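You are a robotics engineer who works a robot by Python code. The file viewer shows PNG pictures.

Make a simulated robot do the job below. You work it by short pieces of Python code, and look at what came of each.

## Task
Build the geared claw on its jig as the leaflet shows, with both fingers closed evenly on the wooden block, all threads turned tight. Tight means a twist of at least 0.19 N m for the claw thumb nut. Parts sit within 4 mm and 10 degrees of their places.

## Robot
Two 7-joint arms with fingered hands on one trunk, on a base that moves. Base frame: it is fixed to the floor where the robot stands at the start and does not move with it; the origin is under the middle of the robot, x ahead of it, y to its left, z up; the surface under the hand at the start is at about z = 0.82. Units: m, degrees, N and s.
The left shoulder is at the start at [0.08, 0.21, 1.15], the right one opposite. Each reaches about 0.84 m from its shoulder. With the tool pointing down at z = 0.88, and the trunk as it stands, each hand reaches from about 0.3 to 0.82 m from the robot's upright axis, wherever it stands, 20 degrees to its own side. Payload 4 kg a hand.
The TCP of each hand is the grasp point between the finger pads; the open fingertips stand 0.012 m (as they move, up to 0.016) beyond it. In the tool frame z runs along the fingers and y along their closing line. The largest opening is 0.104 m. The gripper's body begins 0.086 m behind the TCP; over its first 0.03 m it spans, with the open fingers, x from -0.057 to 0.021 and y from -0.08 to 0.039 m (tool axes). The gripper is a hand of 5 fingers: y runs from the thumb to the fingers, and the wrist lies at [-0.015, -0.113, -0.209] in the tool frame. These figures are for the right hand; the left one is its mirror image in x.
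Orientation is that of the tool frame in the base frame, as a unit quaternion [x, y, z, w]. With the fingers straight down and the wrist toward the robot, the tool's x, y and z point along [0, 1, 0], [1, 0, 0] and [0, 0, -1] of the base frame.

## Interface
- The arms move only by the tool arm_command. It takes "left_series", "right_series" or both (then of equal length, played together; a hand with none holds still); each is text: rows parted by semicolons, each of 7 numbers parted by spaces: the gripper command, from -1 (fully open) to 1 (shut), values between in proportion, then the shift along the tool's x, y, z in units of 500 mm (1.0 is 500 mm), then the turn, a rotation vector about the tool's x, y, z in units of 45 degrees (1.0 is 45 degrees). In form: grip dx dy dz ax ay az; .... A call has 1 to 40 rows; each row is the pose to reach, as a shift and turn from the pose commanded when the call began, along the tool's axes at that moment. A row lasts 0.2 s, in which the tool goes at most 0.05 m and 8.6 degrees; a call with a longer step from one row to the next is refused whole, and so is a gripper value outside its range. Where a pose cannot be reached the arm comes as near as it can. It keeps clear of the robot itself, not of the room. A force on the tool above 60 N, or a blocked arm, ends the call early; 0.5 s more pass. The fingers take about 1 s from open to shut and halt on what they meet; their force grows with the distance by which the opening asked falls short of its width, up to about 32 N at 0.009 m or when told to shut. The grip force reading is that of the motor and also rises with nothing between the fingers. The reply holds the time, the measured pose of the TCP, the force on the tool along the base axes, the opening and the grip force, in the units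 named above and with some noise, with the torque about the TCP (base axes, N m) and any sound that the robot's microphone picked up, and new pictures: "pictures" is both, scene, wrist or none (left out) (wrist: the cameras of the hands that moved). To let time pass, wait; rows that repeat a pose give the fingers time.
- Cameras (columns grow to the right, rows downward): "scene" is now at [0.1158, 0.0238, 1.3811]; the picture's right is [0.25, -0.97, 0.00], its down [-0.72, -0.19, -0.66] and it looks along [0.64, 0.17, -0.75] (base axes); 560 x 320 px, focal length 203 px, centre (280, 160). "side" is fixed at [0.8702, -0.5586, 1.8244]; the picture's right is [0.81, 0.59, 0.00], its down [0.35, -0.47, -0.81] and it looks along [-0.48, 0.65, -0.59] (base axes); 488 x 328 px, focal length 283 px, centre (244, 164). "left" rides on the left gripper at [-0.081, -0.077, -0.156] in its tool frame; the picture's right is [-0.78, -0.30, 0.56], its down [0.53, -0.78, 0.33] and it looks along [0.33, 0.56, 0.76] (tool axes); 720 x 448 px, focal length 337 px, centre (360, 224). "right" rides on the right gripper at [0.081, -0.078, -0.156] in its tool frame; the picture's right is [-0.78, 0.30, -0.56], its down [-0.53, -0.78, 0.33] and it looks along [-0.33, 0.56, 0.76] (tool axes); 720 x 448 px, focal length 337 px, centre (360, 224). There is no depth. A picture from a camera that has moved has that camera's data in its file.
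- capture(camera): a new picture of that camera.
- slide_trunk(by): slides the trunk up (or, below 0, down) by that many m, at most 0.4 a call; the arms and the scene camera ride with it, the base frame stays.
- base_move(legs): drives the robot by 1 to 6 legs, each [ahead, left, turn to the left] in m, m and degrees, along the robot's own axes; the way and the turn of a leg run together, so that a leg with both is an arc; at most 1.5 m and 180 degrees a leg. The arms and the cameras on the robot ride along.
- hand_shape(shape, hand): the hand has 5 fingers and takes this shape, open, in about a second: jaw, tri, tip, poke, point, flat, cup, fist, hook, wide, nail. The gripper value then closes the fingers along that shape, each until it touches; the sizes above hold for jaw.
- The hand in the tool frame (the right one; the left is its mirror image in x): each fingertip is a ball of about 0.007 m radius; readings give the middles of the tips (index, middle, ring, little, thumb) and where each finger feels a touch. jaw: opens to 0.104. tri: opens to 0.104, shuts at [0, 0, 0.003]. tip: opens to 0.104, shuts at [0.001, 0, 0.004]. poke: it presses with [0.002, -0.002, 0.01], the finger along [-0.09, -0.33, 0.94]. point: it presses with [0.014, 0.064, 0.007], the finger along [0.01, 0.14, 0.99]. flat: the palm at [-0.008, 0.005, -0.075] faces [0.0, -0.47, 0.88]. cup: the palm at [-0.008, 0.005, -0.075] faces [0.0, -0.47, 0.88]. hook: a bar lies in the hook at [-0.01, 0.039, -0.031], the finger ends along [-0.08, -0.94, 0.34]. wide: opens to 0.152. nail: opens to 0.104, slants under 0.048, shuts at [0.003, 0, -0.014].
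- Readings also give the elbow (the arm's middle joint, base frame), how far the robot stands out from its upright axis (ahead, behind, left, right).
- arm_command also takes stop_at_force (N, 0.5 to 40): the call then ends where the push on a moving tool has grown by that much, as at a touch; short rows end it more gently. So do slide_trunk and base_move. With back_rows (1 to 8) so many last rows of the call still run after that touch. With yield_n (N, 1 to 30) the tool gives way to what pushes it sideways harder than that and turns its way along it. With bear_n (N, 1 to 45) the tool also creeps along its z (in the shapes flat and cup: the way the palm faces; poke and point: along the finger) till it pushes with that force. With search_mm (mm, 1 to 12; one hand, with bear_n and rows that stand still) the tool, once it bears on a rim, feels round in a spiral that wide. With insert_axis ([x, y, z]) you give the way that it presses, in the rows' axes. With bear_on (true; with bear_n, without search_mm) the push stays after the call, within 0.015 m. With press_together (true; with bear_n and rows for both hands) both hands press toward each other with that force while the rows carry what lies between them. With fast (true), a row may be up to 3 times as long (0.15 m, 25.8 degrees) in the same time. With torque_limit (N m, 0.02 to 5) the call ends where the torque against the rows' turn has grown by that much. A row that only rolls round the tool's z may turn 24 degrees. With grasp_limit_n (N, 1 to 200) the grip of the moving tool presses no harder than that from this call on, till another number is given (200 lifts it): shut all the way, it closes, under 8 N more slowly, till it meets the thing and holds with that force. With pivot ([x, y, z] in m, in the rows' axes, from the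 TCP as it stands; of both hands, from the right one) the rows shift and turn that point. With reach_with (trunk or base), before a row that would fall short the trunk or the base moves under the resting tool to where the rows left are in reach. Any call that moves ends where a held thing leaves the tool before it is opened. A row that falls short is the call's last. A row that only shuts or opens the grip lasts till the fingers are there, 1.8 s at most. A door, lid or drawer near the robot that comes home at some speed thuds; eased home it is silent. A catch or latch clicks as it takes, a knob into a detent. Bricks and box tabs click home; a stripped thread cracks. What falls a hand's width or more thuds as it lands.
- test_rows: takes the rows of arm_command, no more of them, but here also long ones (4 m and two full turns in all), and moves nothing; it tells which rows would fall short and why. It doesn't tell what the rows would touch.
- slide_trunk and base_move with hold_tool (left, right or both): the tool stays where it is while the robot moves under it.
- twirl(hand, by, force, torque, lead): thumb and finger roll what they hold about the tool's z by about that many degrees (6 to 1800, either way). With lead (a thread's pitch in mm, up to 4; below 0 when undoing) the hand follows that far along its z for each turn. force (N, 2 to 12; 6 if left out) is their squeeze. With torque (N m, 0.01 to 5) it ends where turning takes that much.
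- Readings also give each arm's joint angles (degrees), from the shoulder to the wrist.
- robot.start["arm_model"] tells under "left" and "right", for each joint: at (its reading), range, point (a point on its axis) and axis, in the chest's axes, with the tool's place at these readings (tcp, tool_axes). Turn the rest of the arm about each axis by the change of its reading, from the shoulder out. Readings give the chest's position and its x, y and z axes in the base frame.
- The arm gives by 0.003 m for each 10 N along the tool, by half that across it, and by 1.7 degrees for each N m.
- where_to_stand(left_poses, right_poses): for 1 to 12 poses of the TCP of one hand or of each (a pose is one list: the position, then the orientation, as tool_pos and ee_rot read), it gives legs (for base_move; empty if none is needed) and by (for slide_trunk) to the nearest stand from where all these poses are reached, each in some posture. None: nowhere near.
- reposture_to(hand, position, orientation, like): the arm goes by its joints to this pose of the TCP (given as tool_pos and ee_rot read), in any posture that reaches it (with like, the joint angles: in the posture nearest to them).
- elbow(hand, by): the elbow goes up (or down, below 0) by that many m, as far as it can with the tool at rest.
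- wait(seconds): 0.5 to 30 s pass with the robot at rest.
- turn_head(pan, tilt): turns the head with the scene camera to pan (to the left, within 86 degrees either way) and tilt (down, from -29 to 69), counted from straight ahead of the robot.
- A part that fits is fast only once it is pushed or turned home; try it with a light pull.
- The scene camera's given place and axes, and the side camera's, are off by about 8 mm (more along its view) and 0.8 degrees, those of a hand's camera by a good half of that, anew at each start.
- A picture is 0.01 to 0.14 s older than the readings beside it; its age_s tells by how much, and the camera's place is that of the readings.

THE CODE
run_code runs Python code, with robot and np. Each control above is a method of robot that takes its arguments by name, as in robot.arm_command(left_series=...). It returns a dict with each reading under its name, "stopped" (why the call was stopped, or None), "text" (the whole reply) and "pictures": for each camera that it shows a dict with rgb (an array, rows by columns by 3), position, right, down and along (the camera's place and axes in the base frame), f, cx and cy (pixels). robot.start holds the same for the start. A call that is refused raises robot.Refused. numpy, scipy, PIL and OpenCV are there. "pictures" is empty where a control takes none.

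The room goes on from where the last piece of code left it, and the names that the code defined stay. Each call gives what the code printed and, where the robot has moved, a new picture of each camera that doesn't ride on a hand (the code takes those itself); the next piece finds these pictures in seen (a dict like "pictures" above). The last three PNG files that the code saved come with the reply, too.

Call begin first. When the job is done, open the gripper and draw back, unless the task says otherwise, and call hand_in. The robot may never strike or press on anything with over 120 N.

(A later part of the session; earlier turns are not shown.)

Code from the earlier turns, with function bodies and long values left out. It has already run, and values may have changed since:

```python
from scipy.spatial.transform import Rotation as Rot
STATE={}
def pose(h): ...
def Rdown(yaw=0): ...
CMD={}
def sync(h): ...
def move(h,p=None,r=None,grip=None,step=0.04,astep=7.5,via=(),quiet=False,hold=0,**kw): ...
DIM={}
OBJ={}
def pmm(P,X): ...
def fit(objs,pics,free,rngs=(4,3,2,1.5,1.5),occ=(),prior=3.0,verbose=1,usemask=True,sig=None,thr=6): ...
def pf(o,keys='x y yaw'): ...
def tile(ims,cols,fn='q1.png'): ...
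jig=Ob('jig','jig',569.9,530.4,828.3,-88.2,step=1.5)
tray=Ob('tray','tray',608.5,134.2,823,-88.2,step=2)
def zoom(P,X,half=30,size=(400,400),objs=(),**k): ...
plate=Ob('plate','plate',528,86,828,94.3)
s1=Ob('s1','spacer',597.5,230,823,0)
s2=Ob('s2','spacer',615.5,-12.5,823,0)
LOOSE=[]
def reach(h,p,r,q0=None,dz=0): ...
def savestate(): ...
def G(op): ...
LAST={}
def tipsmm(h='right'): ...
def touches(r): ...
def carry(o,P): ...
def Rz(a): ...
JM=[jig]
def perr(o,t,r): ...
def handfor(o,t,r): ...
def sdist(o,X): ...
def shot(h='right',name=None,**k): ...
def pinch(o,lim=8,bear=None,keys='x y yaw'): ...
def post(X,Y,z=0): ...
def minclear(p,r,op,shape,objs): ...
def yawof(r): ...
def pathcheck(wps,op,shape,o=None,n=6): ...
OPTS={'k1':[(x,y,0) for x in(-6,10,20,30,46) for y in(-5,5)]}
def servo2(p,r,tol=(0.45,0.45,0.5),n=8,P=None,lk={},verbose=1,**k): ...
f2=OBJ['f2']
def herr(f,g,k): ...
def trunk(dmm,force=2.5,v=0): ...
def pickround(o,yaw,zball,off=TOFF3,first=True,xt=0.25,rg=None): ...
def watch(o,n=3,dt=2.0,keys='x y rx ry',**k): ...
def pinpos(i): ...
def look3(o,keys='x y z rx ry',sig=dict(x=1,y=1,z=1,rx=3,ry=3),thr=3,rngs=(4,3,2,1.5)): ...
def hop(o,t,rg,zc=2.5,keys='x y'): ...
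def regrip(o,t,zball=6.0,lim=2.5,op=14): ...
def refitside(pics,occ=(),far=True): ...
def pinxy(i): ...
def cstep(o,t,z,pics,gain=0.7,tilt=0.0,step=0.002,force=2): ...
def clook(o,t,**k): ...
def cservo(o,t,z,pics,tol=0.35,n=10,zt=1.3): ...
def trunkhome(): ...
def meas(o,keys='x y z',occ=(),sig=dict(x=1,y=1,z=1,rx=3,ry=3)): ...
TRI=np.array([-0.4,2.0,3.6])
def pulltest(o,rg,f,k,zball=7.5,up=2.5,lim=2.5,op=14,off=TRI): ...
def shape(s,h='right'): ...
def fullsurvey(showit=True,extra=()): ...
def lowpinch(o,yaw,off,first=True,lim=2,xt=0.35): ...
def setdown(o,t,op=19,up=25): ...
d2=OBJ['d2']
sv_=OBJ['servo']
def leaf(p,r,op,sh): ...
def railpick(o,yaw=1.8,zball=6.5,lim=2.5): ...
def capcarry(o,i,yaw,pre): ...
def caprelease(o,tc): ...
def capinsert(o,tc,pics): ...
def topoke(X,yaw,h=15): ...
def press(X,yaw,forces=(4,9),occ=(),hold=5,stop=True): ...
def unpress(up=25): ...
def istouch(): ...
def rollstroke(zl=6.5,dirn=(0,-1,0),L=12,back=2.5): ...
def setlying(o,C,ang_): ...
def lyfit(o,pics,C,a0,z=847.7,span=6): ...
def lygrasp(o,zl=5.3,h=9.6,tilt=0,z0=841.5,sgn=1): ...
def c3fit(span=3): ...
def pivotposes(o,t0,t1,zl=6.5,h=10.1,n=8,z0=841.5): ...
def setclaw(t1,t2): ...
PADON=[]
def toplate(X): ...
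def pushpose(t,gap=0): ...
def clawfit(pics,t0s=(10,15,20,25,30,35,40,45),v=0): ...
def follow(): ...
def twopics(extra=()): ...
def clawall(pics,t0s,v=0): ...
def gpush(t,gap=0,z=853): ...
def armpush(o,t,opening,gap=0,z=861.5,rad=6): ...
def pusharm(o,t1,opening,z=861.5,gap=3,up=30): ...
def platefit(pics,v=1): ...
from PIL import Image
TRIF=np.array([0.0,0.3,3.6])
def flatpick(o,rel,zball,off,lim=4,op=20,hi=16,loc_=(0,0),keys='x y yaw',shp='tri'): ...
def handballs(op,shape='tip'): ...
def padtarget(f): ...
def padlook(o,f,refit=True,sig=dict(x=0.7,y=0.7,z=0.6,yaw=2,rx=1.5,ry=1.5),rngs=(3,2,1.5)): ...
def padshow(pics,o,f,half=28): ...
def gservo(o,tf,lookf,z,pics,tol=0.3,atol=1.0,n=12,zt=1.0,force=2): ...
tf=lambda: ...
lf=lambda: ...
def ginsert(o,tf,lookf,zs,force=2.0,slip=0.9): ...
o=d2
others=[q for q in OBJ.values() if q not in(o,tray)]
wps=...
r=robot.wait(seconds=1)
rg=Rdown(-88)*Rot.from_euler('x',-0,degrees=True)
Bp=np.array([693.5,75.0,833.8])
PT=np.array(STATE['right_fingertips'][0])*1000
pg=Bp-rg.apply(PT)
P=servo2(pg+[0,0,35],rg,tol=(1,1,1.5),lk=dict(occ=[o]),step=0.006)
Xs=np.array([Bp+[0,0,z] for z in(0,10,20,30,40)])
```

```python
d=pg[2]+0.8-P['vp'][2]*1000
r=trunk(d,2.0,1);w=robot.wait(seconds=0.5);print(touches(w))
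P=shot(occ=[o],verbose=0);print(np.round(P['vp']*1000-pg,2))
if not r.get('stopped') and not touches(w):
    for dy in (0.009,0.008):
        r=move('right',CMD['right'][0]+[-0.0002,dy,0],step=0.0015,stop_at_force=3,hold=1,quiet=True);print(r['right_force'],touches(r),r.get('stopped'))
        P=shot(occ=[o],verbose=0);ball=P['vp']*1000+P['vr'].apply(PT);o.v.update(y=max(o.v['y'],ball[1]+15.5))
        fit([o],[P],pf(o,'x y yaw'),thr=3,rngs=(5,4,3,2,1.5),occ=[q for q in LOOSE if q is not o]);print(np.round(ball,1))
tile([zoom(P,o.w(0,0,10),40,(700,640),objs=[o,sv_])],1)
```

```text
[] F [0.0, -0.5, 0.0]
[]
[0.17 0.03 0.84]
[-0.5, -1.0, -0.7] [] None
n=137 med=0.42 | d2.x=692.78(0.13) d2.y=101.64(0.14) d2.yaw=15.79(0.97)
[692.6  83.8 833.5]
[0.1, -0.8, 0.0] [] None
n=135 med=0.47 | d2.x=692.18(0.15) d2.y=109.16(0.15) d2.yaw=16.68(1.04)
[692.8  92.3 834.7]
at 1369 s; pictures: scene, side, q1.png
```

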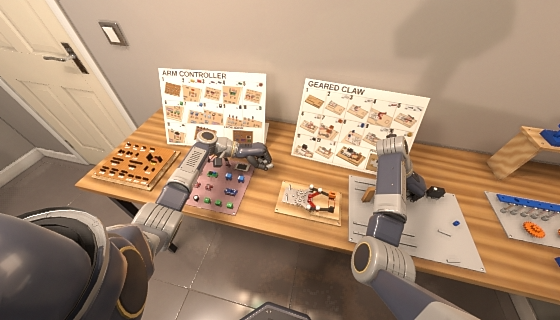

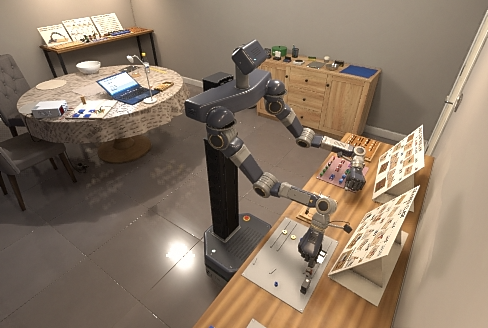

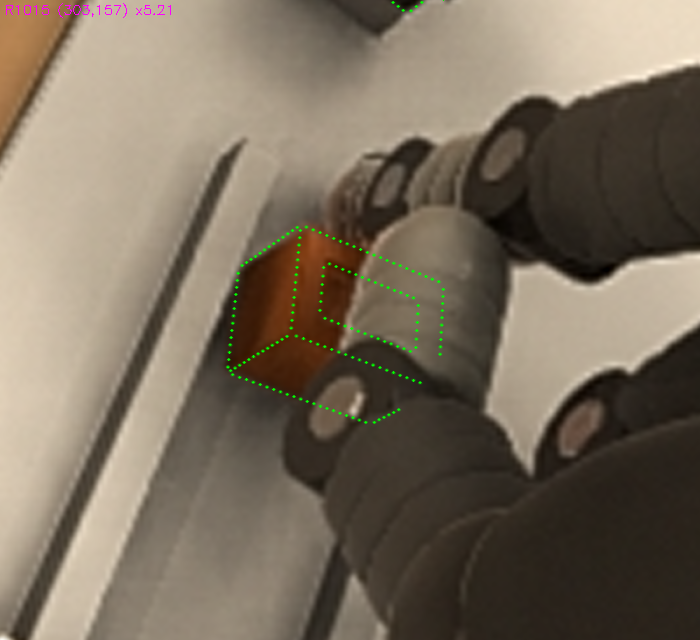

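```python
move('right',CMD['right'][0]+[0,-0.004,0],step=0.002,quiet=True)
print(trunkhome())
move('right',CMD['right'][0]+[-0.02,0.0,0.05],step=0.012,hold=0,quiet=True)
r=shape('tri');print(tipsmm())
r=move('right',grip=G(20),hold=2,quiet=True);print(tipsmm())
rg=Rdown(o.v['yaw']-90);pg=o.w(0,0,10)-rg.apply(TRIF)
move('right',(pg+[0,0,40])/1000,rg,step=0.012,hold=1,quiet=True)
P=servo2(pg+[0,0,22],rg,tol=(1,1,1.5),lk=dict(occ=[o]),step=0.006)
fit([o],[P],pf(o,'x y yaw'),thr=3,rngs=(5,3,2,1.5),occ=[q for q in LOOSE if q is not o])
rg=Rdown(o.v['yaw']-90);pg=o.w(0,0,10)-rg.apply(TRIF)
for dx in (-1,0,1):
  print(minclear(pg+rg.apply([dx,0,0]),rg,19,'tri',others),minclear(pg+rg.apply([dx,0,0])+[0,0,1.5],rg,19,'tri',[tray]))
tile([zoom(P,o.w(0,0,10),40,(700,640),objs=[o,sv_,tray])],1)
```

```text
35.00000000000003
[[9.4, 59.1, 3.4], [-9.4, 56.2, 4.2], [1.3, -56.4, 1.9]]
[[8.2, 17.5, 4.4], [-9.0, 16.9, 3.8], [-0.5, -16.8, 3.3]]
servo2 4 err [ 0.32 -0.97 -0.33] [ 0.05 -0.15 -0.02] F [0.0, -0.4, -0.8]
n=139 med=0.22 | d2.x=692.18(0.09) d2.y=109.42(0.09) d2.yaw=13.73(0.60)
(np.float64(10.2), 'servo:middle') (np.float64(-0.2), 'tray:inail')
(np.float64(10.0), 'servo:middle') (np.float64(-1.2), 'tray:inail')
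(np.float64(9.7), 'servo:middle') (np.float64(-2.1), 'tray:inail')
at 1380 s; pictures: scene, side, q1.png
```

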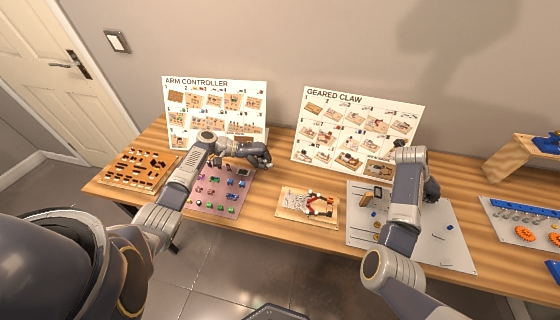

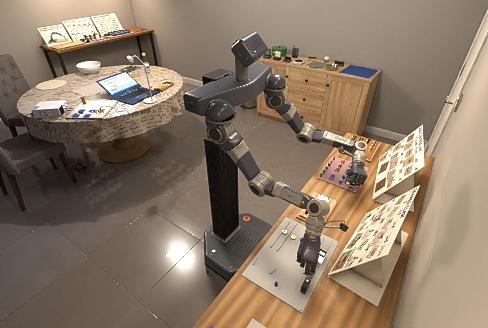

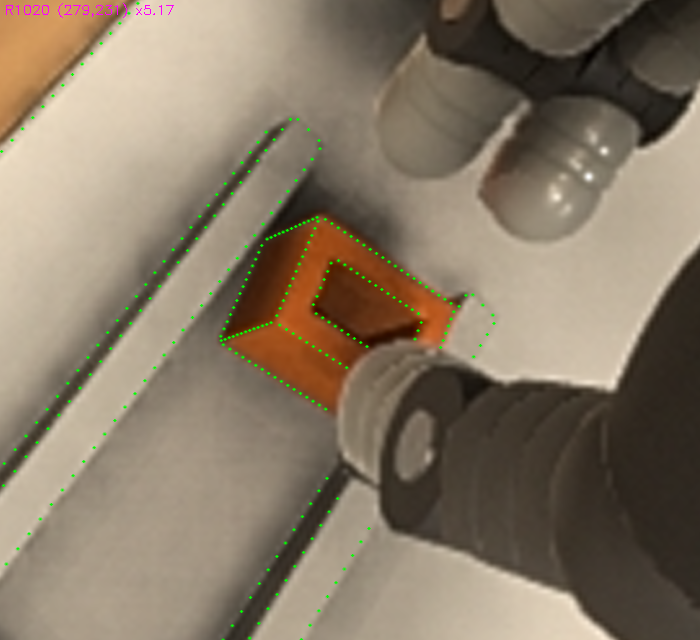

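```python
best=[]
for yw in (-80,-83,-86,-88):
    for dx in (-1.5,-1,-0.5,0,0.5):
        rg=Rdown(yw);pg=o.w(0,0,11.3)-rg.apply(TRIF-[dx,0,0])
        best.append((float(min(minclear(pg,rg,op,'tri',[tray])[0] for op in (15,22))),float(minclear(pg,rg,22,'tri',[o])[0]),yw,dx))
print(sorted(best)[::-1][:10])
```

```text
[(0.8, 1.9, -86, 0.5), (0.7, 2.8, -80, -1), (0.7, 2.3, -83, -0.5), (0.6, 2.3, -83, 0), (0.5, 2.8, -80, -1.5), (0.5, 1.8, -86, 0), (0.5, 1.5, -88, 0.5), (0.3, 2.8, -80, -0.5), (0.3, 2.2, -83, -1), (0.2, 2.4, -83, 0.5)]
at 1380 s; pictures: none, as the robot has not moved
```

```python
P,d=flatpick(d2,-84-o.v['yaw'],11.3,TRIF,op=21,hi=15)
tile([zoom(P,o.w(0,0,7),25,(700,640),objs=[o],usemask=True)],1)
```

```text
clear (np.float64(0.8), 'tray:index')
servo2 2 err [0.48 0.33 0.5 ] [-0.01  0.22 -0.13] F [0.2, -0.1, 0.0]
[] F [-1.5, -0.8, 0.9]
before pinch [0.23 0.9  4.38] ['right_touch: [[0.014, 0.018, 0.0076], [-0.0146, 0.0174, 0.0086], -, -, -]']
R t=1386 p=[0.6916 0.1099 0.8405] yaw=-84.2 z=[-0.004 -0.    -1.   ] F=[-2.1, -0.5, 2.0] T=[0.0, -0.01, -0.04] op=0.0108 gf=3.5
[[9.1, 12.2, 4.1], [-7.7, 12.9, 3.9], [0.0, -13.0, 3.9]] ['right_touch: [[0.0124, 0.0091, 0.006], [-0.0087, 0.0077, 0.005], -, -, [0.0005, -0.0088, 0.0033]]']
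loc R1025: edges 881 (0.37) pts 35 (1.64) tool=[691.86 110.53 841.1 ] sd=[0.04 0.05 0.07] | -meas [0.3 0.6 0.6] [-0.12 -0.03 -0.04] | -cmd [-2.7  2.3  0.2] [-0.14  0.08 -0.36]
n=118 med=0.25 | d2.x=691.53(0.11) d2.y=110.45(0.10) d2.yaw=7.45(0.70)
in hand [-0.29  0.02 15.58] x-axis angle -1.64 tilt [-0.21  0.11]
0.0113 3.1 in hand [ 0.1   0.01 15.5 ] x-axis angle 0.18 tilt [-1.35  0.78]
['right_touch: [[0.0089, 0.0066, 0.0036], [-0.0086, 0.0072, 0.0041], -, -, [0.001, -0.0081, 0.0018]]']
at 1388 s; pictures: scene, side, q1.png
```

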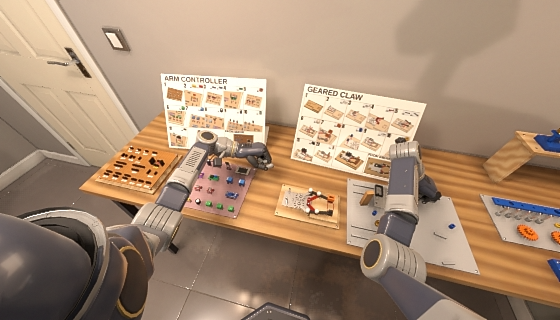

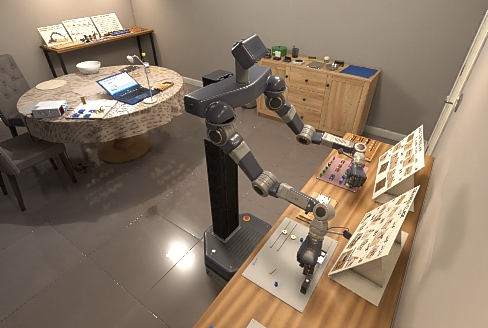

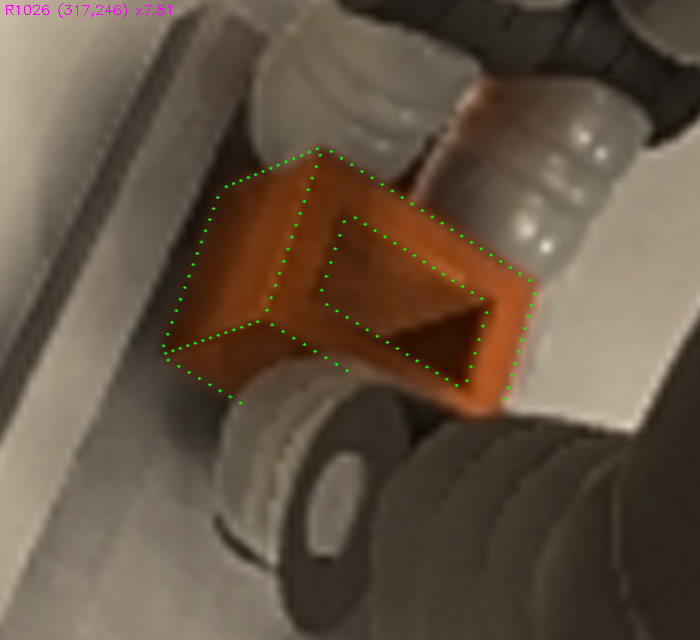

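```python
print(trunkhome())
P=watch(o,1,0.5,keys='x y z yaw rx ry');print(o.v['z'])
rg=Rdown(-40);z0=CMD['right'][0][2]
move('right',[0.655,0.122,z0+0.001],Rdown(-75),step=0.012,astep=4,quiet=True)
move('right',[0.625,0.125,z0],rg,step=0.012,astep=4,hold=1,quiet=True)
P=watch(o,1,0.5,keys='x y z yaw rx ry');print(o.v)
def flatregrip(o,zs=825.5,zball=10,lim=4,op=20):
    dz=zs-o.v['z'];trunk(dz,None,1)
    move('right',grip=G(op),hold=2,quiet=True)
    P=shot(occ=[o],verbose=0);o.v.update(z=zs,rx=0,ry=0);fit([o],[P],pf(o,'x y yaw'),thr=3,rngs=(3,2,1.5));print(np.round(P['vr'].inv().apply(o.w(0,0,0)-P['vp']*1000),2))
    d2_=(o.v['z']+zball+3.6)-P['vp'][2]*1000;trunk(d2_,2.5,1)
    P=pinch(o,lim,keys='x y yaw')
    trunk(4,None)
    P=watch(o,1,1.0,keys='x y z yaw rx ry');print(touches(robot.wait(seconds=0.5)));return P
if abs(o.held[0][2]-15.5)<1 and abs(o.v['rx'])<5 and abs(o.v['ry'])<5: P=flatregrip(o)
tile([zoom(P,o.w(0,0,7),25,(700,640),objs=[o],usemask=True)],1)
```

```text
11.00000000000001
0.0114 2.6 in hand [ 0.3  -0.21 15.34] x-axis angle 0.67 tilt [-1.69  1.38]
839.8847191665384
0.0107 3.4 in hand [ 0.13 -0.23 15.26] x-axis angle -0.28 tilt [0.82 0.6 ]
{'x': 621.1329631043458, 'y': 128.27946332106836, 'z': 840.058352168121, 'yaw': 49.90923976153727, 'rx': -0.3055112304444509, 'ry': 1.0948802514882667}
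[] F [0.2, 0.3, -0.8]
n=159 med=0.18 | d2.x=621.10(0.07) d2.y=128.03(0.08) d2.yaw=50.58(0.58)
[-0.06  0.14 15.89]
[] F [0.4, 0.9, 0.6]
R t=1398 p=[0.6221 0.1282 0.8387] yaw=-40.4 z=[-0.002 -0.001 -1.   ] F=[-0.1, -0.5, -0.3] T=[0.01, -0.01, -0.02] op=0.0091 gf=4.0
[[7.9, 12.9, 3.5], [-8.5, 12.3, 4.5], [-0.5, -13.9, 2.7]] ['right_touch: [[0.0084, 0.007, 0.0044], [-0.0093, 0.0067, 0.0046], -, -, [0.0, -0.0092, 0.0023]]']
loc R1030: edges 2010 (0.23) pts 36 (0.40) tool=[621.14 128.25 838.8 ] sd=[0.03 0.02 0.06] | -meas [-1.   0.   0.1] [-0.02  0.01 -0.04] | -cmd [-3.9  3.2 -0.3] [-0.07  0.11 -0.39]
n=133 med=0.29 | d2.x=620.62(0.09) d2.y=128.03(0.10) d2.yaw=49.99(0.71)
in hand [-0.48 -0.25 13.3 ] x-axis angle -0.38 tilt [-0.13 -0.04]
0.009 4.1 in hand [-0.42 -0.76 13.09] x-axis angle 0.08 tilt [0.44 2.  ]
['right_touch: [[0.0072, 0.0074, 0.0043], [-0.0091, 0.0063, 0.0044], -, -, [-0.0003, -0.0101, 0.003]]']
at 1400 s; pictures: scene, side, q1.png
```

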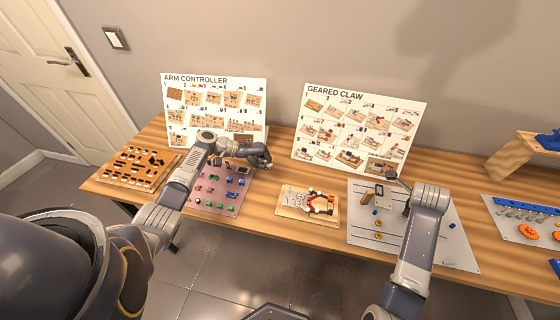

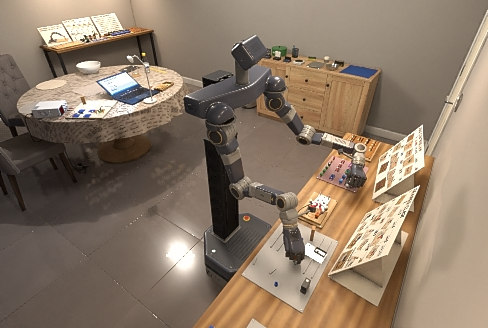

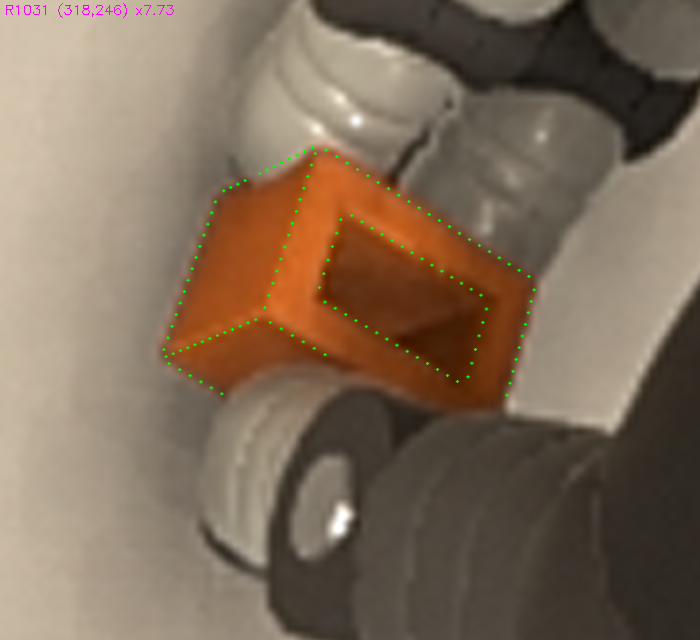

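```python
o.held=(o.held[0],o.held[1]*Rz(180))
print(trunkhome());sync('right')
t,rT=padtarget(f2)
pk,rg=handfor(o,t,rT);print(np.round(pk,1),yawof(rg),minclear(pk,rg,15,'tri',JM),minclear(pk,rg,22,'tri',JM))
p0=pose('right')[0]*1000;r0=CMD['right'][1]
wps=[(p0,r0),([p0[0]-5,p0[1],880],r0),([555,170,890],Rdown(-15)),([543,260,895],Rdown(0)),([545,340,905],rg),(pk+[0,0,30],rg)]
pathcheck(wps,15,'tri',o)
for j,(p,r_) in enumerate(wps[1:]):
    res=move('right',np.array(p)/1000,r_,step=0.008 if j==0 else 0.018,astep=5,quiet=True,hold=1 if j==len(wps)-2 else 0);print(STATE['right_opening'],end=' ')
pics=padlook(o,f2,rngs=(4,3,2,1.5));pics=padlook(o,f2)
tf=lambda:padtarget(f2);lf=lambda:padlook(d2,f2)
pics=gservo(o,tf,lf,20,pics,tol=1.0,n=2)
pics=gservo(o,tf,lf,16.5,pics,zt=1.3,n=14)
padshow(pics,o,f2)
```

```text
13.00000000000001
[547.6 379.  866.9] -1.969199360815031 (np.float64(4.3), 'f2:thumb') (np.float64(6.6), 'd1:index')
[616. 126. 880.] -40 hand (np.float64(16.9), 'tray:inail') part (np.float64(16.6), 'tray')
[555 170 890] -15 hand (np.float64(41.8), 'tray:inail') part (np.float64(41.5), 'tray')
[543 260 895] 0 hand (np.float64(39.0), 'block:index') part (np.float64(41.3), 'n1')
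[545 340 905] -2 hand (np.float64(35.0), 'f2:inail') part (np.float64(32.4), 'f2')
[548. 379. 897.] -2 hand (np.float64(20.5), 'f2:thumb') part (np.float64(16.2), 'f2')
0.007 0.007 0.0071 0.0069 0.0087 err [-0.19  2.1  31.68] [0.4 1.2 1.1] tgt [547.22 378.68] held [-0.12 -0.87 12.76] F [-0.5, -0.3, 0.9] fit (284, 0.25)
err [-0.26  2.14 31.7 ] [0.6 1.5 1.1] tgt [547.22 378.67] held [-0.09 -0.92 12.77] F [-0.5, -0.3, 0.9] fit (284, 0.26)
err [-0.3  -0.7  19.48] [ 0.4  0.4 -0.2] tgt [547.21 378.71] held [-0.14 -0.93 12.67] F [-0.9, 0.6, -0.4] fit (295, 0.21)
err [ 0.3   0.04 16.44] [-0.6 -1.  -0.4] tgt [547.23 378.66] held [-0.29 -1.3  12.86] F [-0.2, 0.4, 0.6] fit (279, 0.27)
err [-0.35  0.81 15.9 ] [-0.3 -0.1  0.1] tgt [547.22 378.65] held [-0.23 -1.46 12.9 ] F [0.2, -0.2, 0.7] fit (270, 0.26)
err [-0.19  0.17 16.26] [-0.3  0.3 -0. ] tgt [547.23 378.63] held [-0.19 -1.63 12.78] F [-0.1, -0.3, -0.9] fit (272, 0.29)
at 1413 s; pictures: scene, side, q1.png
```

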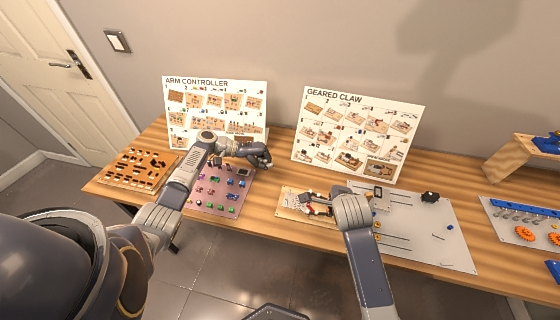

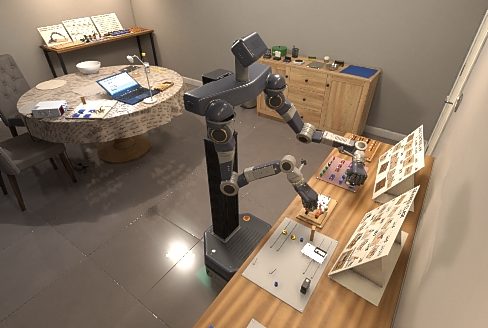

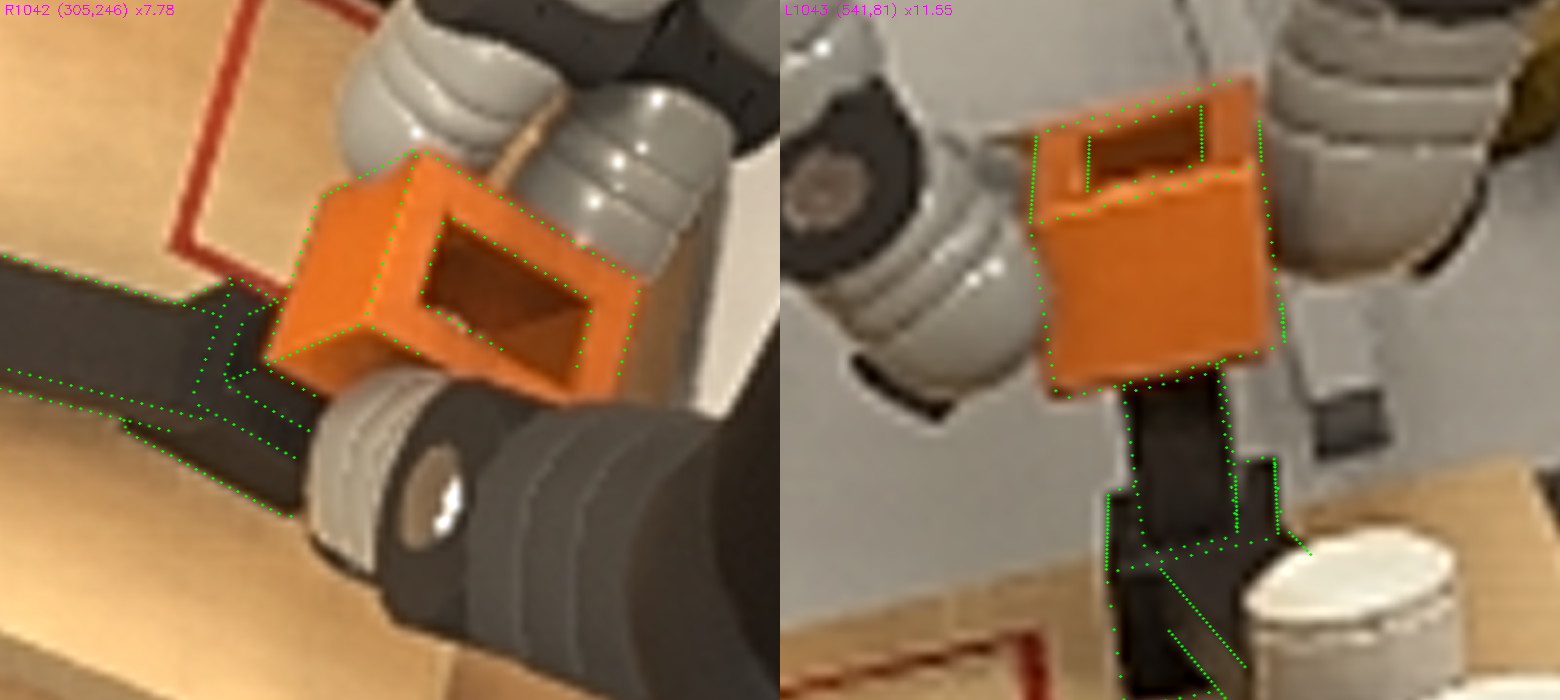

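```python
pics,ok=ginsert(o,tf,lf,(11.5,7,3,0.9))
if ok:
    r=move('right',grip=1,hold=3,grasp_limit_n=14);print(touches(r))
    pics=lf()
    for F in (4,7,10):
        r=move('right',hold=5,bear_n=F,quiet=True);sync('right');print(F,r['right_force'],r.get('right_mean force'),touches(r))
        pics=lf()
        if 'snap' in r['text'] or 'click' in r['text'] or o.held[0][2]<10.5: break
padshow(pics,o,f2)
```

```text
[] F [0.3, -0.2, -0.1]
err [-0.63  0.13 11.66] [-0.4 -0.7  0.6] tgt [547.46 378.48] held [-0.36 -1.25 13.01] F [0.3, -0.2, -0.1] fit (259, 0.25)
[] F [0.1, 0.0, -0.3]
err [0.01 0.09 6.97] [-0.7 -1.6  0.5] tgt [547.51 378.13] held [-0.4  -1.07 12.97] F [0.1, 0.0, -0.3] fit (260, 0.23)
[] F [0.1, -0.6, 0.2]
err [-0.08  0.32  3.38] [-0.6 -0.2  0.3] tgt [547.72 378.41] held [-0.38 -1.08 12.56] F [0.1, -0.6, 0.2] fit (288, 0.25)
[] F [-0.1, -0.6, 0.1]
err [ 0.21 -0.07  0.6 ] [-0.6 -0.  -0. ] tgt [547.79 378.24] held [-0.4  -1.05 12.61] F [-0.1, -0.6, 0.1] fit (282, 0.25)
R t=1417 p=[0.5488 0.3787 0.8663] yaw=-2.5 z=[ 0.037  0.008 -0.999] F=[0.8, 0.6, 0.1] T=[-0.02, 0.02, -0.03] op=0.0078 gf=14.3
['right_touch: [[0.008, 0.0072, 0.0041], [-0.0089, 0.0071, 0.0046], -, -, [-0.0001, -0.0077, 0.0031]]']
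err [0.23 0.08 0.65] [-0.9 -0.9 -0.8] tgt [548.11 378.07] held [-0.42 -0.62 12.56] F [0.8, 0.6, 0.1] fit (279, 0.26)
  >> heard: snap
4 [-0.2, -1.8, 4.3] [0.01, -0.7, 3.71] ['right_touch: [[0.0086, 0.0067, 0.0041], [-0.0102, 0.0077, 0.0042], -, -, [-0.0001, -0.0084, 0.0028]]', 'heard: snap']
err [0.18 0.08 0.24] [-0.9 -0.2 -0.2] tgt [547.71 378.35] held [-0.64 -0.68 12.12] F [-0.2, -1.8, 4.3] fit (280, 0.26)
at 1418 s; pictures: scene, side, q1.png
```

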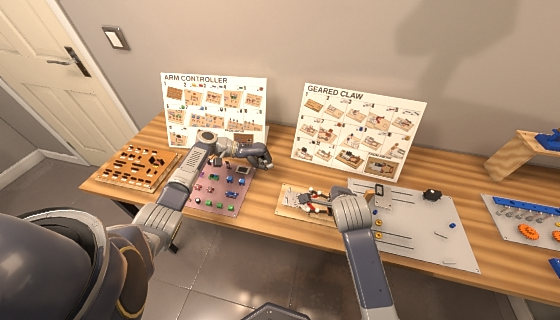

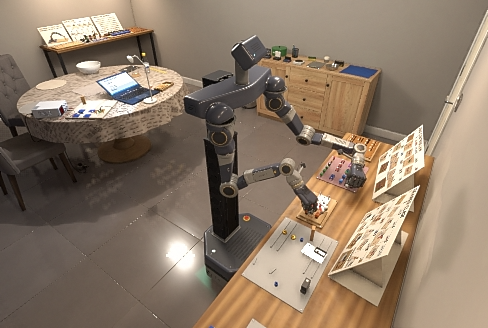

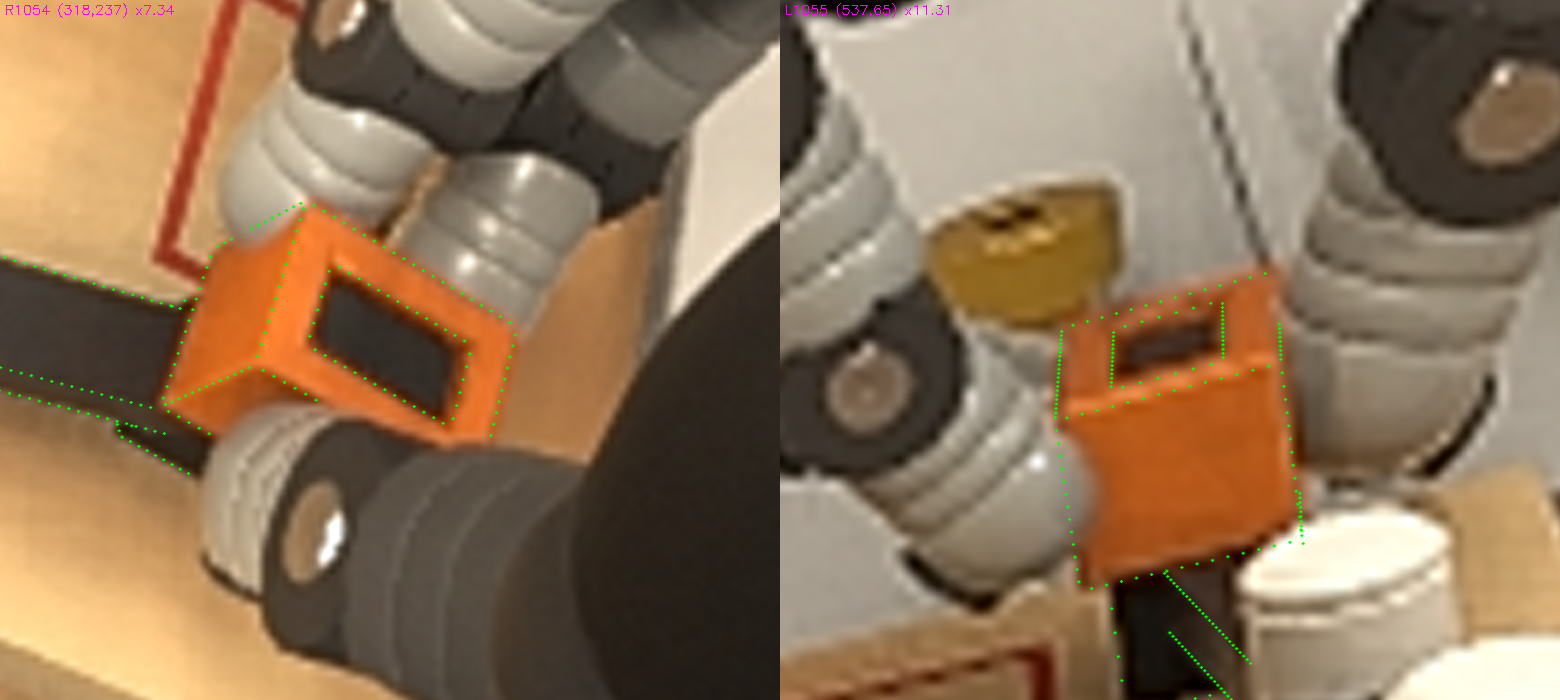

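```python
move('right',CMD['right'][0]+[0,0,0.0006],hold=1,quiet=True)
move('right',grip=G(21),hold=2,quiet=True);print(trunkhome())
move('right',CMD['right'][0]+[0,0,0.025],step=0.006,hold=1,quiet=True)
JM.append(d2);PADON.append((d2,f2))
pics=meas(d2,'x y z yaw');print(np.round(perr(d2,*padtarget(f2))[0],2));savestate()
Q=pics[1];print('left cam',np.round(Q['position']*1000),np.round(Q['along'],2),'left tcp',np.round(pose('left')[0]*1000))
for s in (-1,1):
    X=post(6,s*22.1,0);print(np.round(X,1),[np.round(pmm(Q,X+[0,0,z])) for z in(0,30,50)])
for o in (s1,s2):
    others=[q for q in OBJ.values() if q not in(o,tray)]
    for yw in range(-90,131,15):
        rg=Rdown(yw);pg=o.w(0,0,10)-rg.apply(TRI)
        print(o.name,yw,minclear(pg,rg,19,'tri',others),minclear(pg+[0,0,25],rg,19,'tri',others)[0],minclear(pg,rg,19,'tri',[tray])[0],reach('right',pg/1000,rg))
Image.fromarray(Q['rgb']).save('q1.png')
```

```text
16.000000000000014
n=344 med=0.19 | d2.x=547.89(0.06) d2.y=378.49(0.11) d2.z=854.38(0.12) d2.yaw=-92.97(0.39)
[0.18 0.14 0.59]
left cam [546. 739. 998.] [ 0.56 -0.71 -0.43] left tcp [655. 616. 887.]
[548.4 524.5 841.5] [array([588., 227.]), array([582., 188.]), array([578., 159.])]
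[592.6 525.1 841.5] [array([515., 234.]), array([506., 199.]), array([499., 174.])]
s1 -90 (np.float64(7.1), 'block:thumb') 10.3 0.9 38
s1 -75 (np.float64(7.1), 'cover:index') 18.9 0.9 42
s1 -60 (np.float64(3.7), 'cover:index') 17.7 0.9 41
s1 -45 (np.float64(1.5), 'cover:index') 17.1 0.9 37
s1 -30 (np.float64(0.7), 'cover:index') 17.0 0.9 40
s1 -15 (np.float64(1.7), 'cover:index') 12.2 0.9 44
s1 0 (np.float64(0.6), 'n1:thumb') 5.0 0.9 44
s1 15 (np.float64(-5.4), 'block:index') -3.9 0.9 42
s1 30 (np.float64(-6.3), 'block:index') -6.3 0.9 37
s1 45 (np.float64(-4.1), 'block:middle') -4.1 0.9 34
s1 60 (np.float64(-6.0), 'block:middle') -6.0 0.9 38
s1 75 (np.float64(-5.7), 'block:ring') -5.0 0.9 40
s1 90 (np.float64(-8.8), 'block:ring') -7.2 0.9 36
s1 105 (np.float64(-12.7), 'block:little') -1.6 0.9 30
s1 120 (np.float64(-12.5), 'block:little') -1.6 0.9 23
s2 -90 (np.float64(73.5), 'servo:thumb') 76.0 0.6 48
s2 -75 (np.float64(75.2), 'servo:index') 75.6 0.6 50
s2 -60 (np.float64(69.8), 'servo:index') 71.8 0.6 50
s2 -45 (np.float64(62.4), 'servo:index') 66.1 0.6 51
s2 -30 (np.float64(55.8), 'servo:index') 59.6 0.6 49
s2 -15 (np.float64(49.8), 'servo:index') 54.8 0.6 46
s2 0 (np.float64(47.0), 'servo:index') 52.7 0.6 41
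s2 15 (np.float64(48.2), 'servo:index') 53.8 0.6 37
s2 30 (np.float64(47.2), 'servo:middle') 53.0 0.6 35
s2 45 (np.float64(48.2), 'servo:ring') 53.8 0.6 34
s2 60 (np.float64(42.8), 'servo:little') 52.9 0.6 26
s2 75 (np.float64(38.1), 'servo:little') 50.8 0.6 2
s2 90 (np.float64(39.4), 'servo:little') 51.8 0.6 -1
s2 105 (np.float64(43.1), 'servo:little') 54.2 0.6 -1
s2 120 (np.float64(44.0), 'servo:little') 54.7 0.6 -1
at 1423 s; pictures: scene, side, q1.png
```

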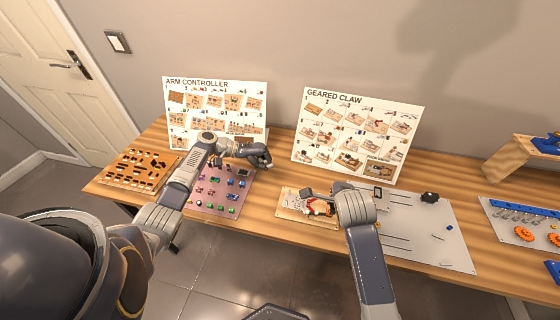

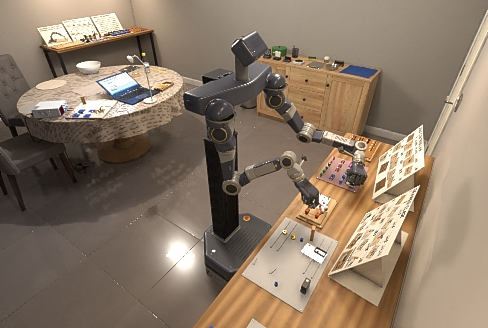

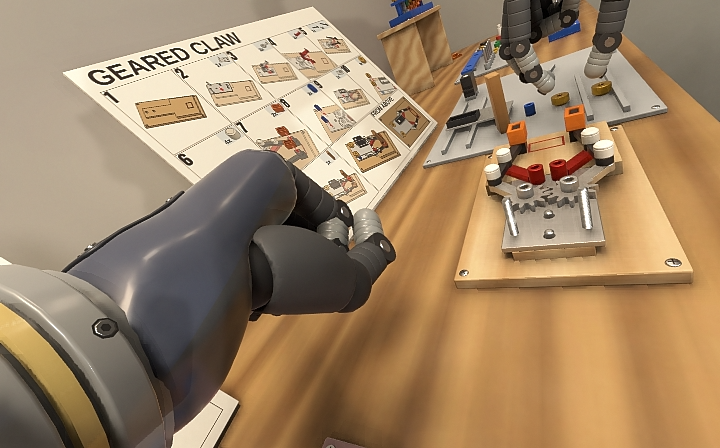

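```python
def studxy(s): 
    X=post(DIM['plate']['sx'],s*DIM['plate']['sy'],0);X[2]=841.5;return X
for s in(1,-1):
    for yw in (-60,-45,-30,-15,0,15,30,45,60):
        rg=Rdown(yw);pg=studxy(s)+[0,0,11]-rg.apply(TRI)
        print(s,yw,[minclear(pg+[0,0,dz],rg,19,'tri',JM) for dz in(0,4,20)],reach('right',pg/1000,rg))
o=s2;rg=Rdown(0);pg=o.w(0,0,10)-rg.apply(TRI)
wps=[(pose('right')[0]*1000,CMD['right'][1]),([545,330,915],Rdown(0)),([543,230,915],Rdown(0)),([580,80,905],rg),(pg+[0,0,30],rg)]
pathcheck(wps,21,'tri')
for j,(p,r_) in enumerate(wps[1:]): move('right',np.array(p)/1000,r_,step=0.03 if j<3 else 0.02,quiet=True,hold=1 if j==3 else 0,grip=G(19))
P=servo2(pg+[0,0,20],rg,tol=(1,1,1.5),lk=dict(occ=[o]),step=0.006)
fit([o],[P],pf(o,'x y'),thr=3,rngs=(3,2,1.5),occ=[q for q in LOOSE if q is not o])
tile([zoom(P,o.w(0,0,7),25,(700,640),objs=[o]),zoom(P,o.w(0,0,7),120,(700,640),objs=[o,tray])],2)
```

```text
1 -60 [(np.float64(1.5), 'plate:mnail'), (np.float64(3.2), 'g2:mnail'), (np.float64(7.4), 'plate:middle')] 30
1 -45 [(np.float64(1.5), 'plate:mnail'), (np.float64(5.5), 'plate:mnail'), (np.float64(7.4), 'plate:middle')] 34
1 -30 [(np.float64(1.6), 'jig:tnail'), (np.float64(5.5), 'jig:tnail'), (np.float64(7.4), 'plate:middle')] 34
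1 -15 [(np.float64(1.4), 'jig:tnail'), (np.float64(5.4), 'jig:tnail'), (np.float64(7.4), 'plate:middle')] 36
1 0 [(np.float64(1.4), 'jig:tnail'), (np.float64(5.4), 'jig:tnail'), (np.float64(7.4), 'plate:middle')] 40
1 15 [(np.float64(1.8), 'plate:tnail'), (np.float64(5.8), 'plate:tnail'), (np.float64(7.4), 'plate:middle')] 43
1 30 [(np.float64(1.8), 'plate:tnail'), (np.float64(5.8), 'plate:tnail'), (np.float64(7.4), 'plate:middle')] 46
1 45 [(np.float64(1.7), 'plate:inail'), (np.float64(5.6), 'plate:inail'), (np.float64(7.4), 'plate:middle')] 46
1 60 [(np.float64(1.8), 'g2:tnail'), (np.float64(2.9), 'g2:tnail'), (np.float64(7.4), 'plate:middle')] 45
-1 -60 [(np.float64(1.5), 'plate:inail'), (np.float64(3.9), 'g1:mnail'), (np.float64(7.4), 'plate:middle')] 29
-1 -45 [(np.float64(0.8), 'g1:mnail'), (np.float64(3.2), 'g1:mnail'), (np.float64(7.4), 'plate:middle')] 29
-1 -30 [(np.float64(1.5), 'plate:inail'), (np.float64(4.8), 'g1:mnail'), (np.float64(7.4), 'plate:middle')] 28
-1 -15 [(np.float64(1.1), 'jig:inail'), (np.float64(4.7), 'plate:index'), (np.float64(7.4), 'plate:middle')] 30
-1 0 [(np.float64(1.3), 'jig:inail'), (np.float64(5.2), 'jig:inail'), (np.float64(7.4), 'plate:middle')] 35
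-1 15 [(np.float64(1.5), 'plate:inail'), (np.float64(4.9), 'plate:middle'), (np.float64(7.4), 'plate:middle')] 40
-1 30 [(np.float64(1.5), 'jig:mnail'), (np.float64(5.3), 'jig:mnail'), (np.float64(7.4), 'plate:middle')] 43
-1 45 [(np.float64(1.1), 'jig:mnail'), (np.float64(5.1), 'jig:mnail'), (np.float64(7.4), 'plate:middle')] 43
-1 60 [(np.float64(1.5), 'plate:mnail'), (np.float64(5.5), 'jig:mnail'), (np.float64(7.4), 'plate:middle')] 42
[545 330 915] 0 hand (np.float64(26.2), 'd2:tnail') part (99, '')
[543 230 915] 0 hand (np.float64(42.5), 'block:middle') part (99, '')
[580  80 905] 0 hand (np.float64(51.5), 'block:index') part (99, '')
[614. -12. 869.] 0 hand (np.float64(20.2), 's2:mnail') part (99, '')
servo2 1 err [-0.33 -0.23  0.18] [-0.23  0.01 -0.06] F [0.3, -0.2, 1.3]
n=98 med=0.14 | s2.x=615.55(0.09) s2.y=-12.48(0.10)
at 1430 s; pictures: scene, side, q1.png
```

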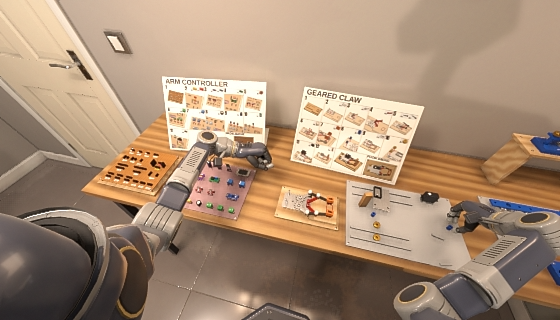

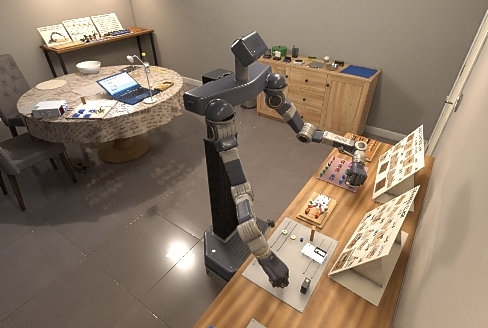

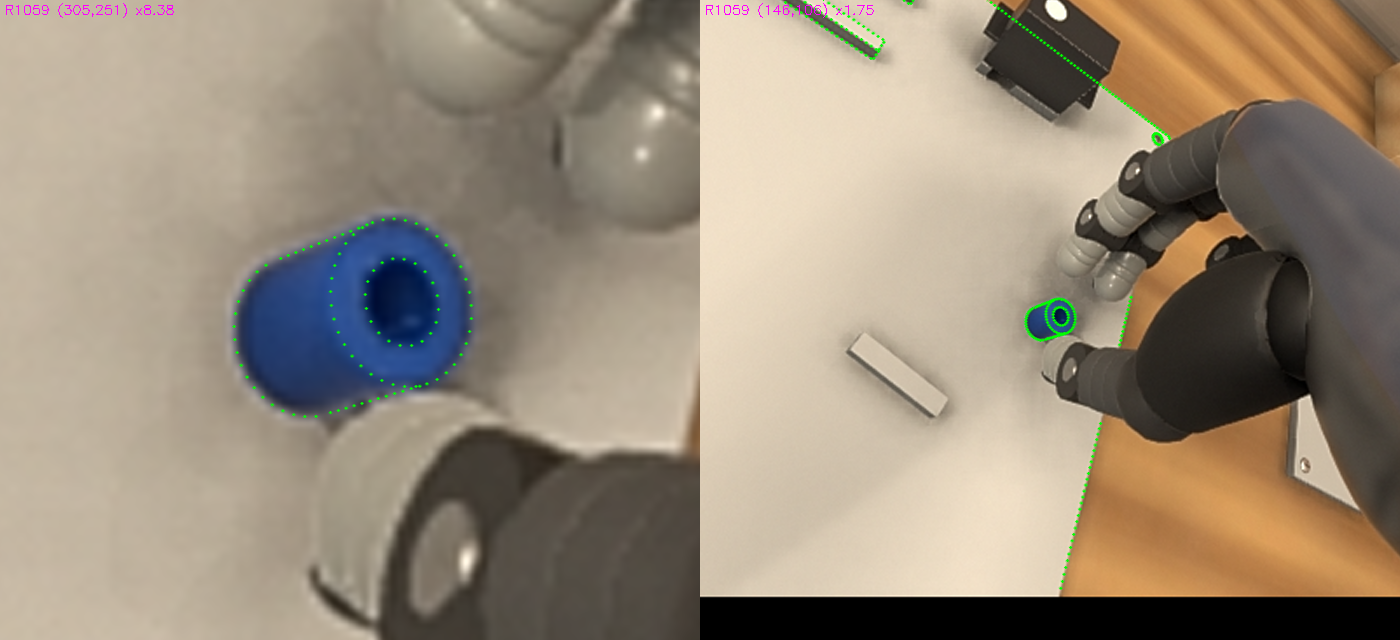

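```python
def roundpick(o,yaw,zball=10,lim=2.5,op=18,hi=17,off=TRI):
    off=np.array(off);rg=Rdown(yaw);pg=o.w(0,0,zball)-rg.apply(off)
    move('right',grip=G(op),hold=1,quiet=True)
    P=servo2(pg+[0,0,hi],rg,tol=(0.5,0.5,1.5),lk=dict(occ=[o]),step=0.003)
    d=pg[2]-P['vp'][2]*1000;r=trunk(d,2.5,1)
    P=shot(occ=[o],verbose=0);fit([o],[P],pf(o,'x y'),thr=3,rngs=(2,1.5),verbose=0);print('before pinch',np.round(P['vr'].inv().apply(o.w(0,0,0)-P['vp']*1000),2),touches(robot.wait(seconds=0.5)))
    P=pinch(o,lim,keys='x y')
    trunk(4,None)
    P=watch(o,1,0.8,keys='x y z rx ry');print(touches(robot.wait(seconds=0.5)))
    return P
P=roundpick(s2,0)
tile([zoom(P,o.w(0,0,7),25,(700,640),objs=[o],usemask=True)],1)
```

```text
servo2 2 err [-0.09 -0.34  0.2 ] [ 0.25  0.18 -0.08] F [0.2, 0.4, -1.1]
[] F [-0.1, 0.3, 0.1]
before pinch [-0.15  1.92 13.76] []
R t=1435 p=[ 0.6146 -0.0123  0.8382] yaw=0.0 z=[ 0.    -0.006 -1.   ] F=[-0.5, 0.7, -0.3] T=[0.03, 0.0, -0.01] op=0.0037 gf=2.5
[[9.5, 8.6, 3.9], [-9.4, 8.4, 3.7], [-0.5, -11.6, 2.7]] ['right_touch: [[0.0036, 0.0053, 0.0039], [-0.0056, 0.0052, 0.0046], -, -, [0.001, -0.0048, 0.0025]]']
loc R1064: edges 910 (0.13) pts 0 (0.00) tool=[613.46 -12.32 838.99] sd=[0.11 0.07 0.1 ] | -meas [-1.1 -0.   0.8] [ 0.13  0.02 -0.05] | -cmd [ 0.5 -1.7 -1.1] [-0.28  0.1   0.12]
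n=64 med=0.15 | s2.x=615.42(0.13) s2.y=-12.76(0.11)
in hand [-0.39  1.96 13.76] x-axis angle 89.95 tilt [-0.19 -0.02]
0.0061 2.1 in hand [-0.99  1.63 13.69] x-axis angle 89.95 tilt [0.65 2.65]
['right_touch: [[0.0042, 0.0052, 0.0044], [-0.0052, 0.0045, 0.0047], -, -, [0.0005, -0.0051, 0.0027]]']
at 1437 s; pictures: scene, side, q1.png
```

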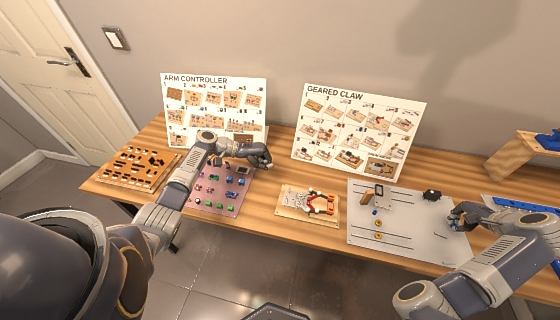

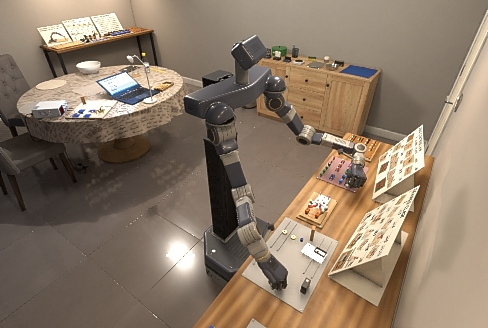

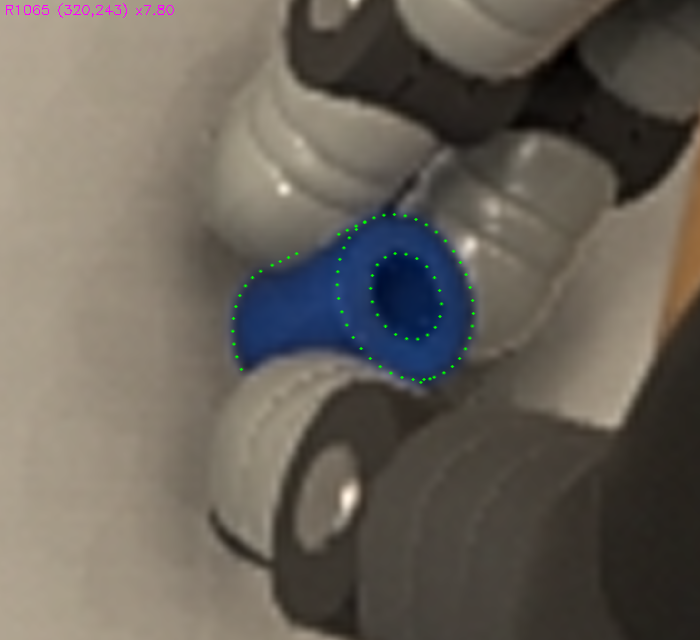

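```python
print(trunkhome());sync('right')
OPTS['s1']=OPTS['s2']=[(6.4*np.cos(a),6.4*np.sin(a),0) for a in np.arange(0,6.28,0.785)]
def roundlook(o,tf,refit=True,sig=dict(x=0.7,y=0.7,z=0.6,rx=1.5,ry=1.5),rngs=(3,2,1.5)):
    mv=[q for q in JM if q not in(jig,plate)]
    P=shot(occ=[o]+mv,verbose=0,marks=[jig,tray,plate]);carry(o,P);Q=shot('left',occ=[o]+mv,verbose=0,marks=[jig,tray,plate])
    LAST['fit']=fit([o],[P,Q],pf(o,'x y z rx ry'),rngs=rngs,occ=JM,verbose=0,thr=3,sig=sig)
    tt,Rm=o.T();o.held=(P['vr'].inv().apply(tt-P['vp']*1000),P['vr'].inv()*Rot.from_matrix(Rm))
    t,rT=tf();e,a=perr(o,t,rT)
    print('err',np.round(e,2),np.round(a,1),'held',np.round(o.held[0],2),'F',STATE['right_force'],'fit',LAST['fit'] and (LAST['fit'][0],round(float(LAST['fit'][1]),2)))
    return [P,Q]
def studcarry(o,s,yaw,pre,z=42):
    rg=Rdown(yaw);tc=studxy(s);pk=tc-rg.apply(o.held[0])
    p0=pose('right')[0]*1000;r0=CMD['right'][1]
    wps=[(p0,r0),([p0[0],p0[1],880],r0)]+pre+[([548,335,905],rg),([pk[0]-10,pk[1]-60,908],rg),(pk+[0,0,z],rg)]
    pathcheck(wps,8,'tri',o)
    for j,(p,r) in enumerate(wps[1:]):
        res=move('right',np.array(p)/1000,r,step=0.008 if j==0 else 0.018,astep=5,quiet=True,hold=1 if j==len(wps)-2 else 0);print(STATE['right_opening'],end=' ')
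tf=lambda:(studxy(1),Rz(o.v['yaw']));lf=lambda:roundlook(o,tf)
studcarry(s2,1,10,[([570,110,885],Rdown(0)),([543,230,895],Rdown(0))])
pics=roundlook(o,tf,rngs=(4,3,2,1.5));platefit(pics);pics=lf()
def rshow(pics,o,X,half=28,objs=()): tile([zoom(Q,X,half,(780,700),objs=[o,plate]+list(objs),occ=JM+[o],usemask=True) for Q in pics],2)
rshow(pics,o,studxy(1)+[0,0,30],35)
```

```text
13.00000000000001
[615. -13. 880.] 0 hand (np.float64(16.8), 'tray:inail') part (np.float64(15.9), 'tray')
[570 110 885] 0 hand (np.float64(41.8), 'tray:inail') part (np.float64(40.9), 'tray')
[543 230 895] 0 hand (np.float64(42.7), 'n1:inail') part (np.float64(42.4), 'n1')
[548 335 905] 10 hand (np.float64(29.9), 'd2:inail') part (np.float64(35.0), 'd2')
[581. 466. 908.] 10 hand (np.float64(24.4), 'd2:tnail') part (np.float64(23.4), 'd2')
[591. 526. 897.] 10 hand (np.float64(18.0), 'plate:inail') part (np.float64(14.6), 'plate')
0.0062 0.0062 0.006 0.003 0.0057 0.0057 err [-0.74  2.32 45.27] [-0.9  0.4  0. ] held [-0.06  1.39 12.46] F [-0.3, 0.4, 0.6] fit (153, 0.2)
n=814 med=0.26 | plate.x=570.41(0.03) plate.y=530.73(0.04) plate.yaw=-89.15(0.07)
err [-0.67  2.51 45.39] [-0.7 -0.4  0. ] held [ 0.08  1.51 12.31] F [-0.3, 0.4, 0.6] fit (155, 0.16)
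at 1449 s; pictures: scene, side, q1.png
```

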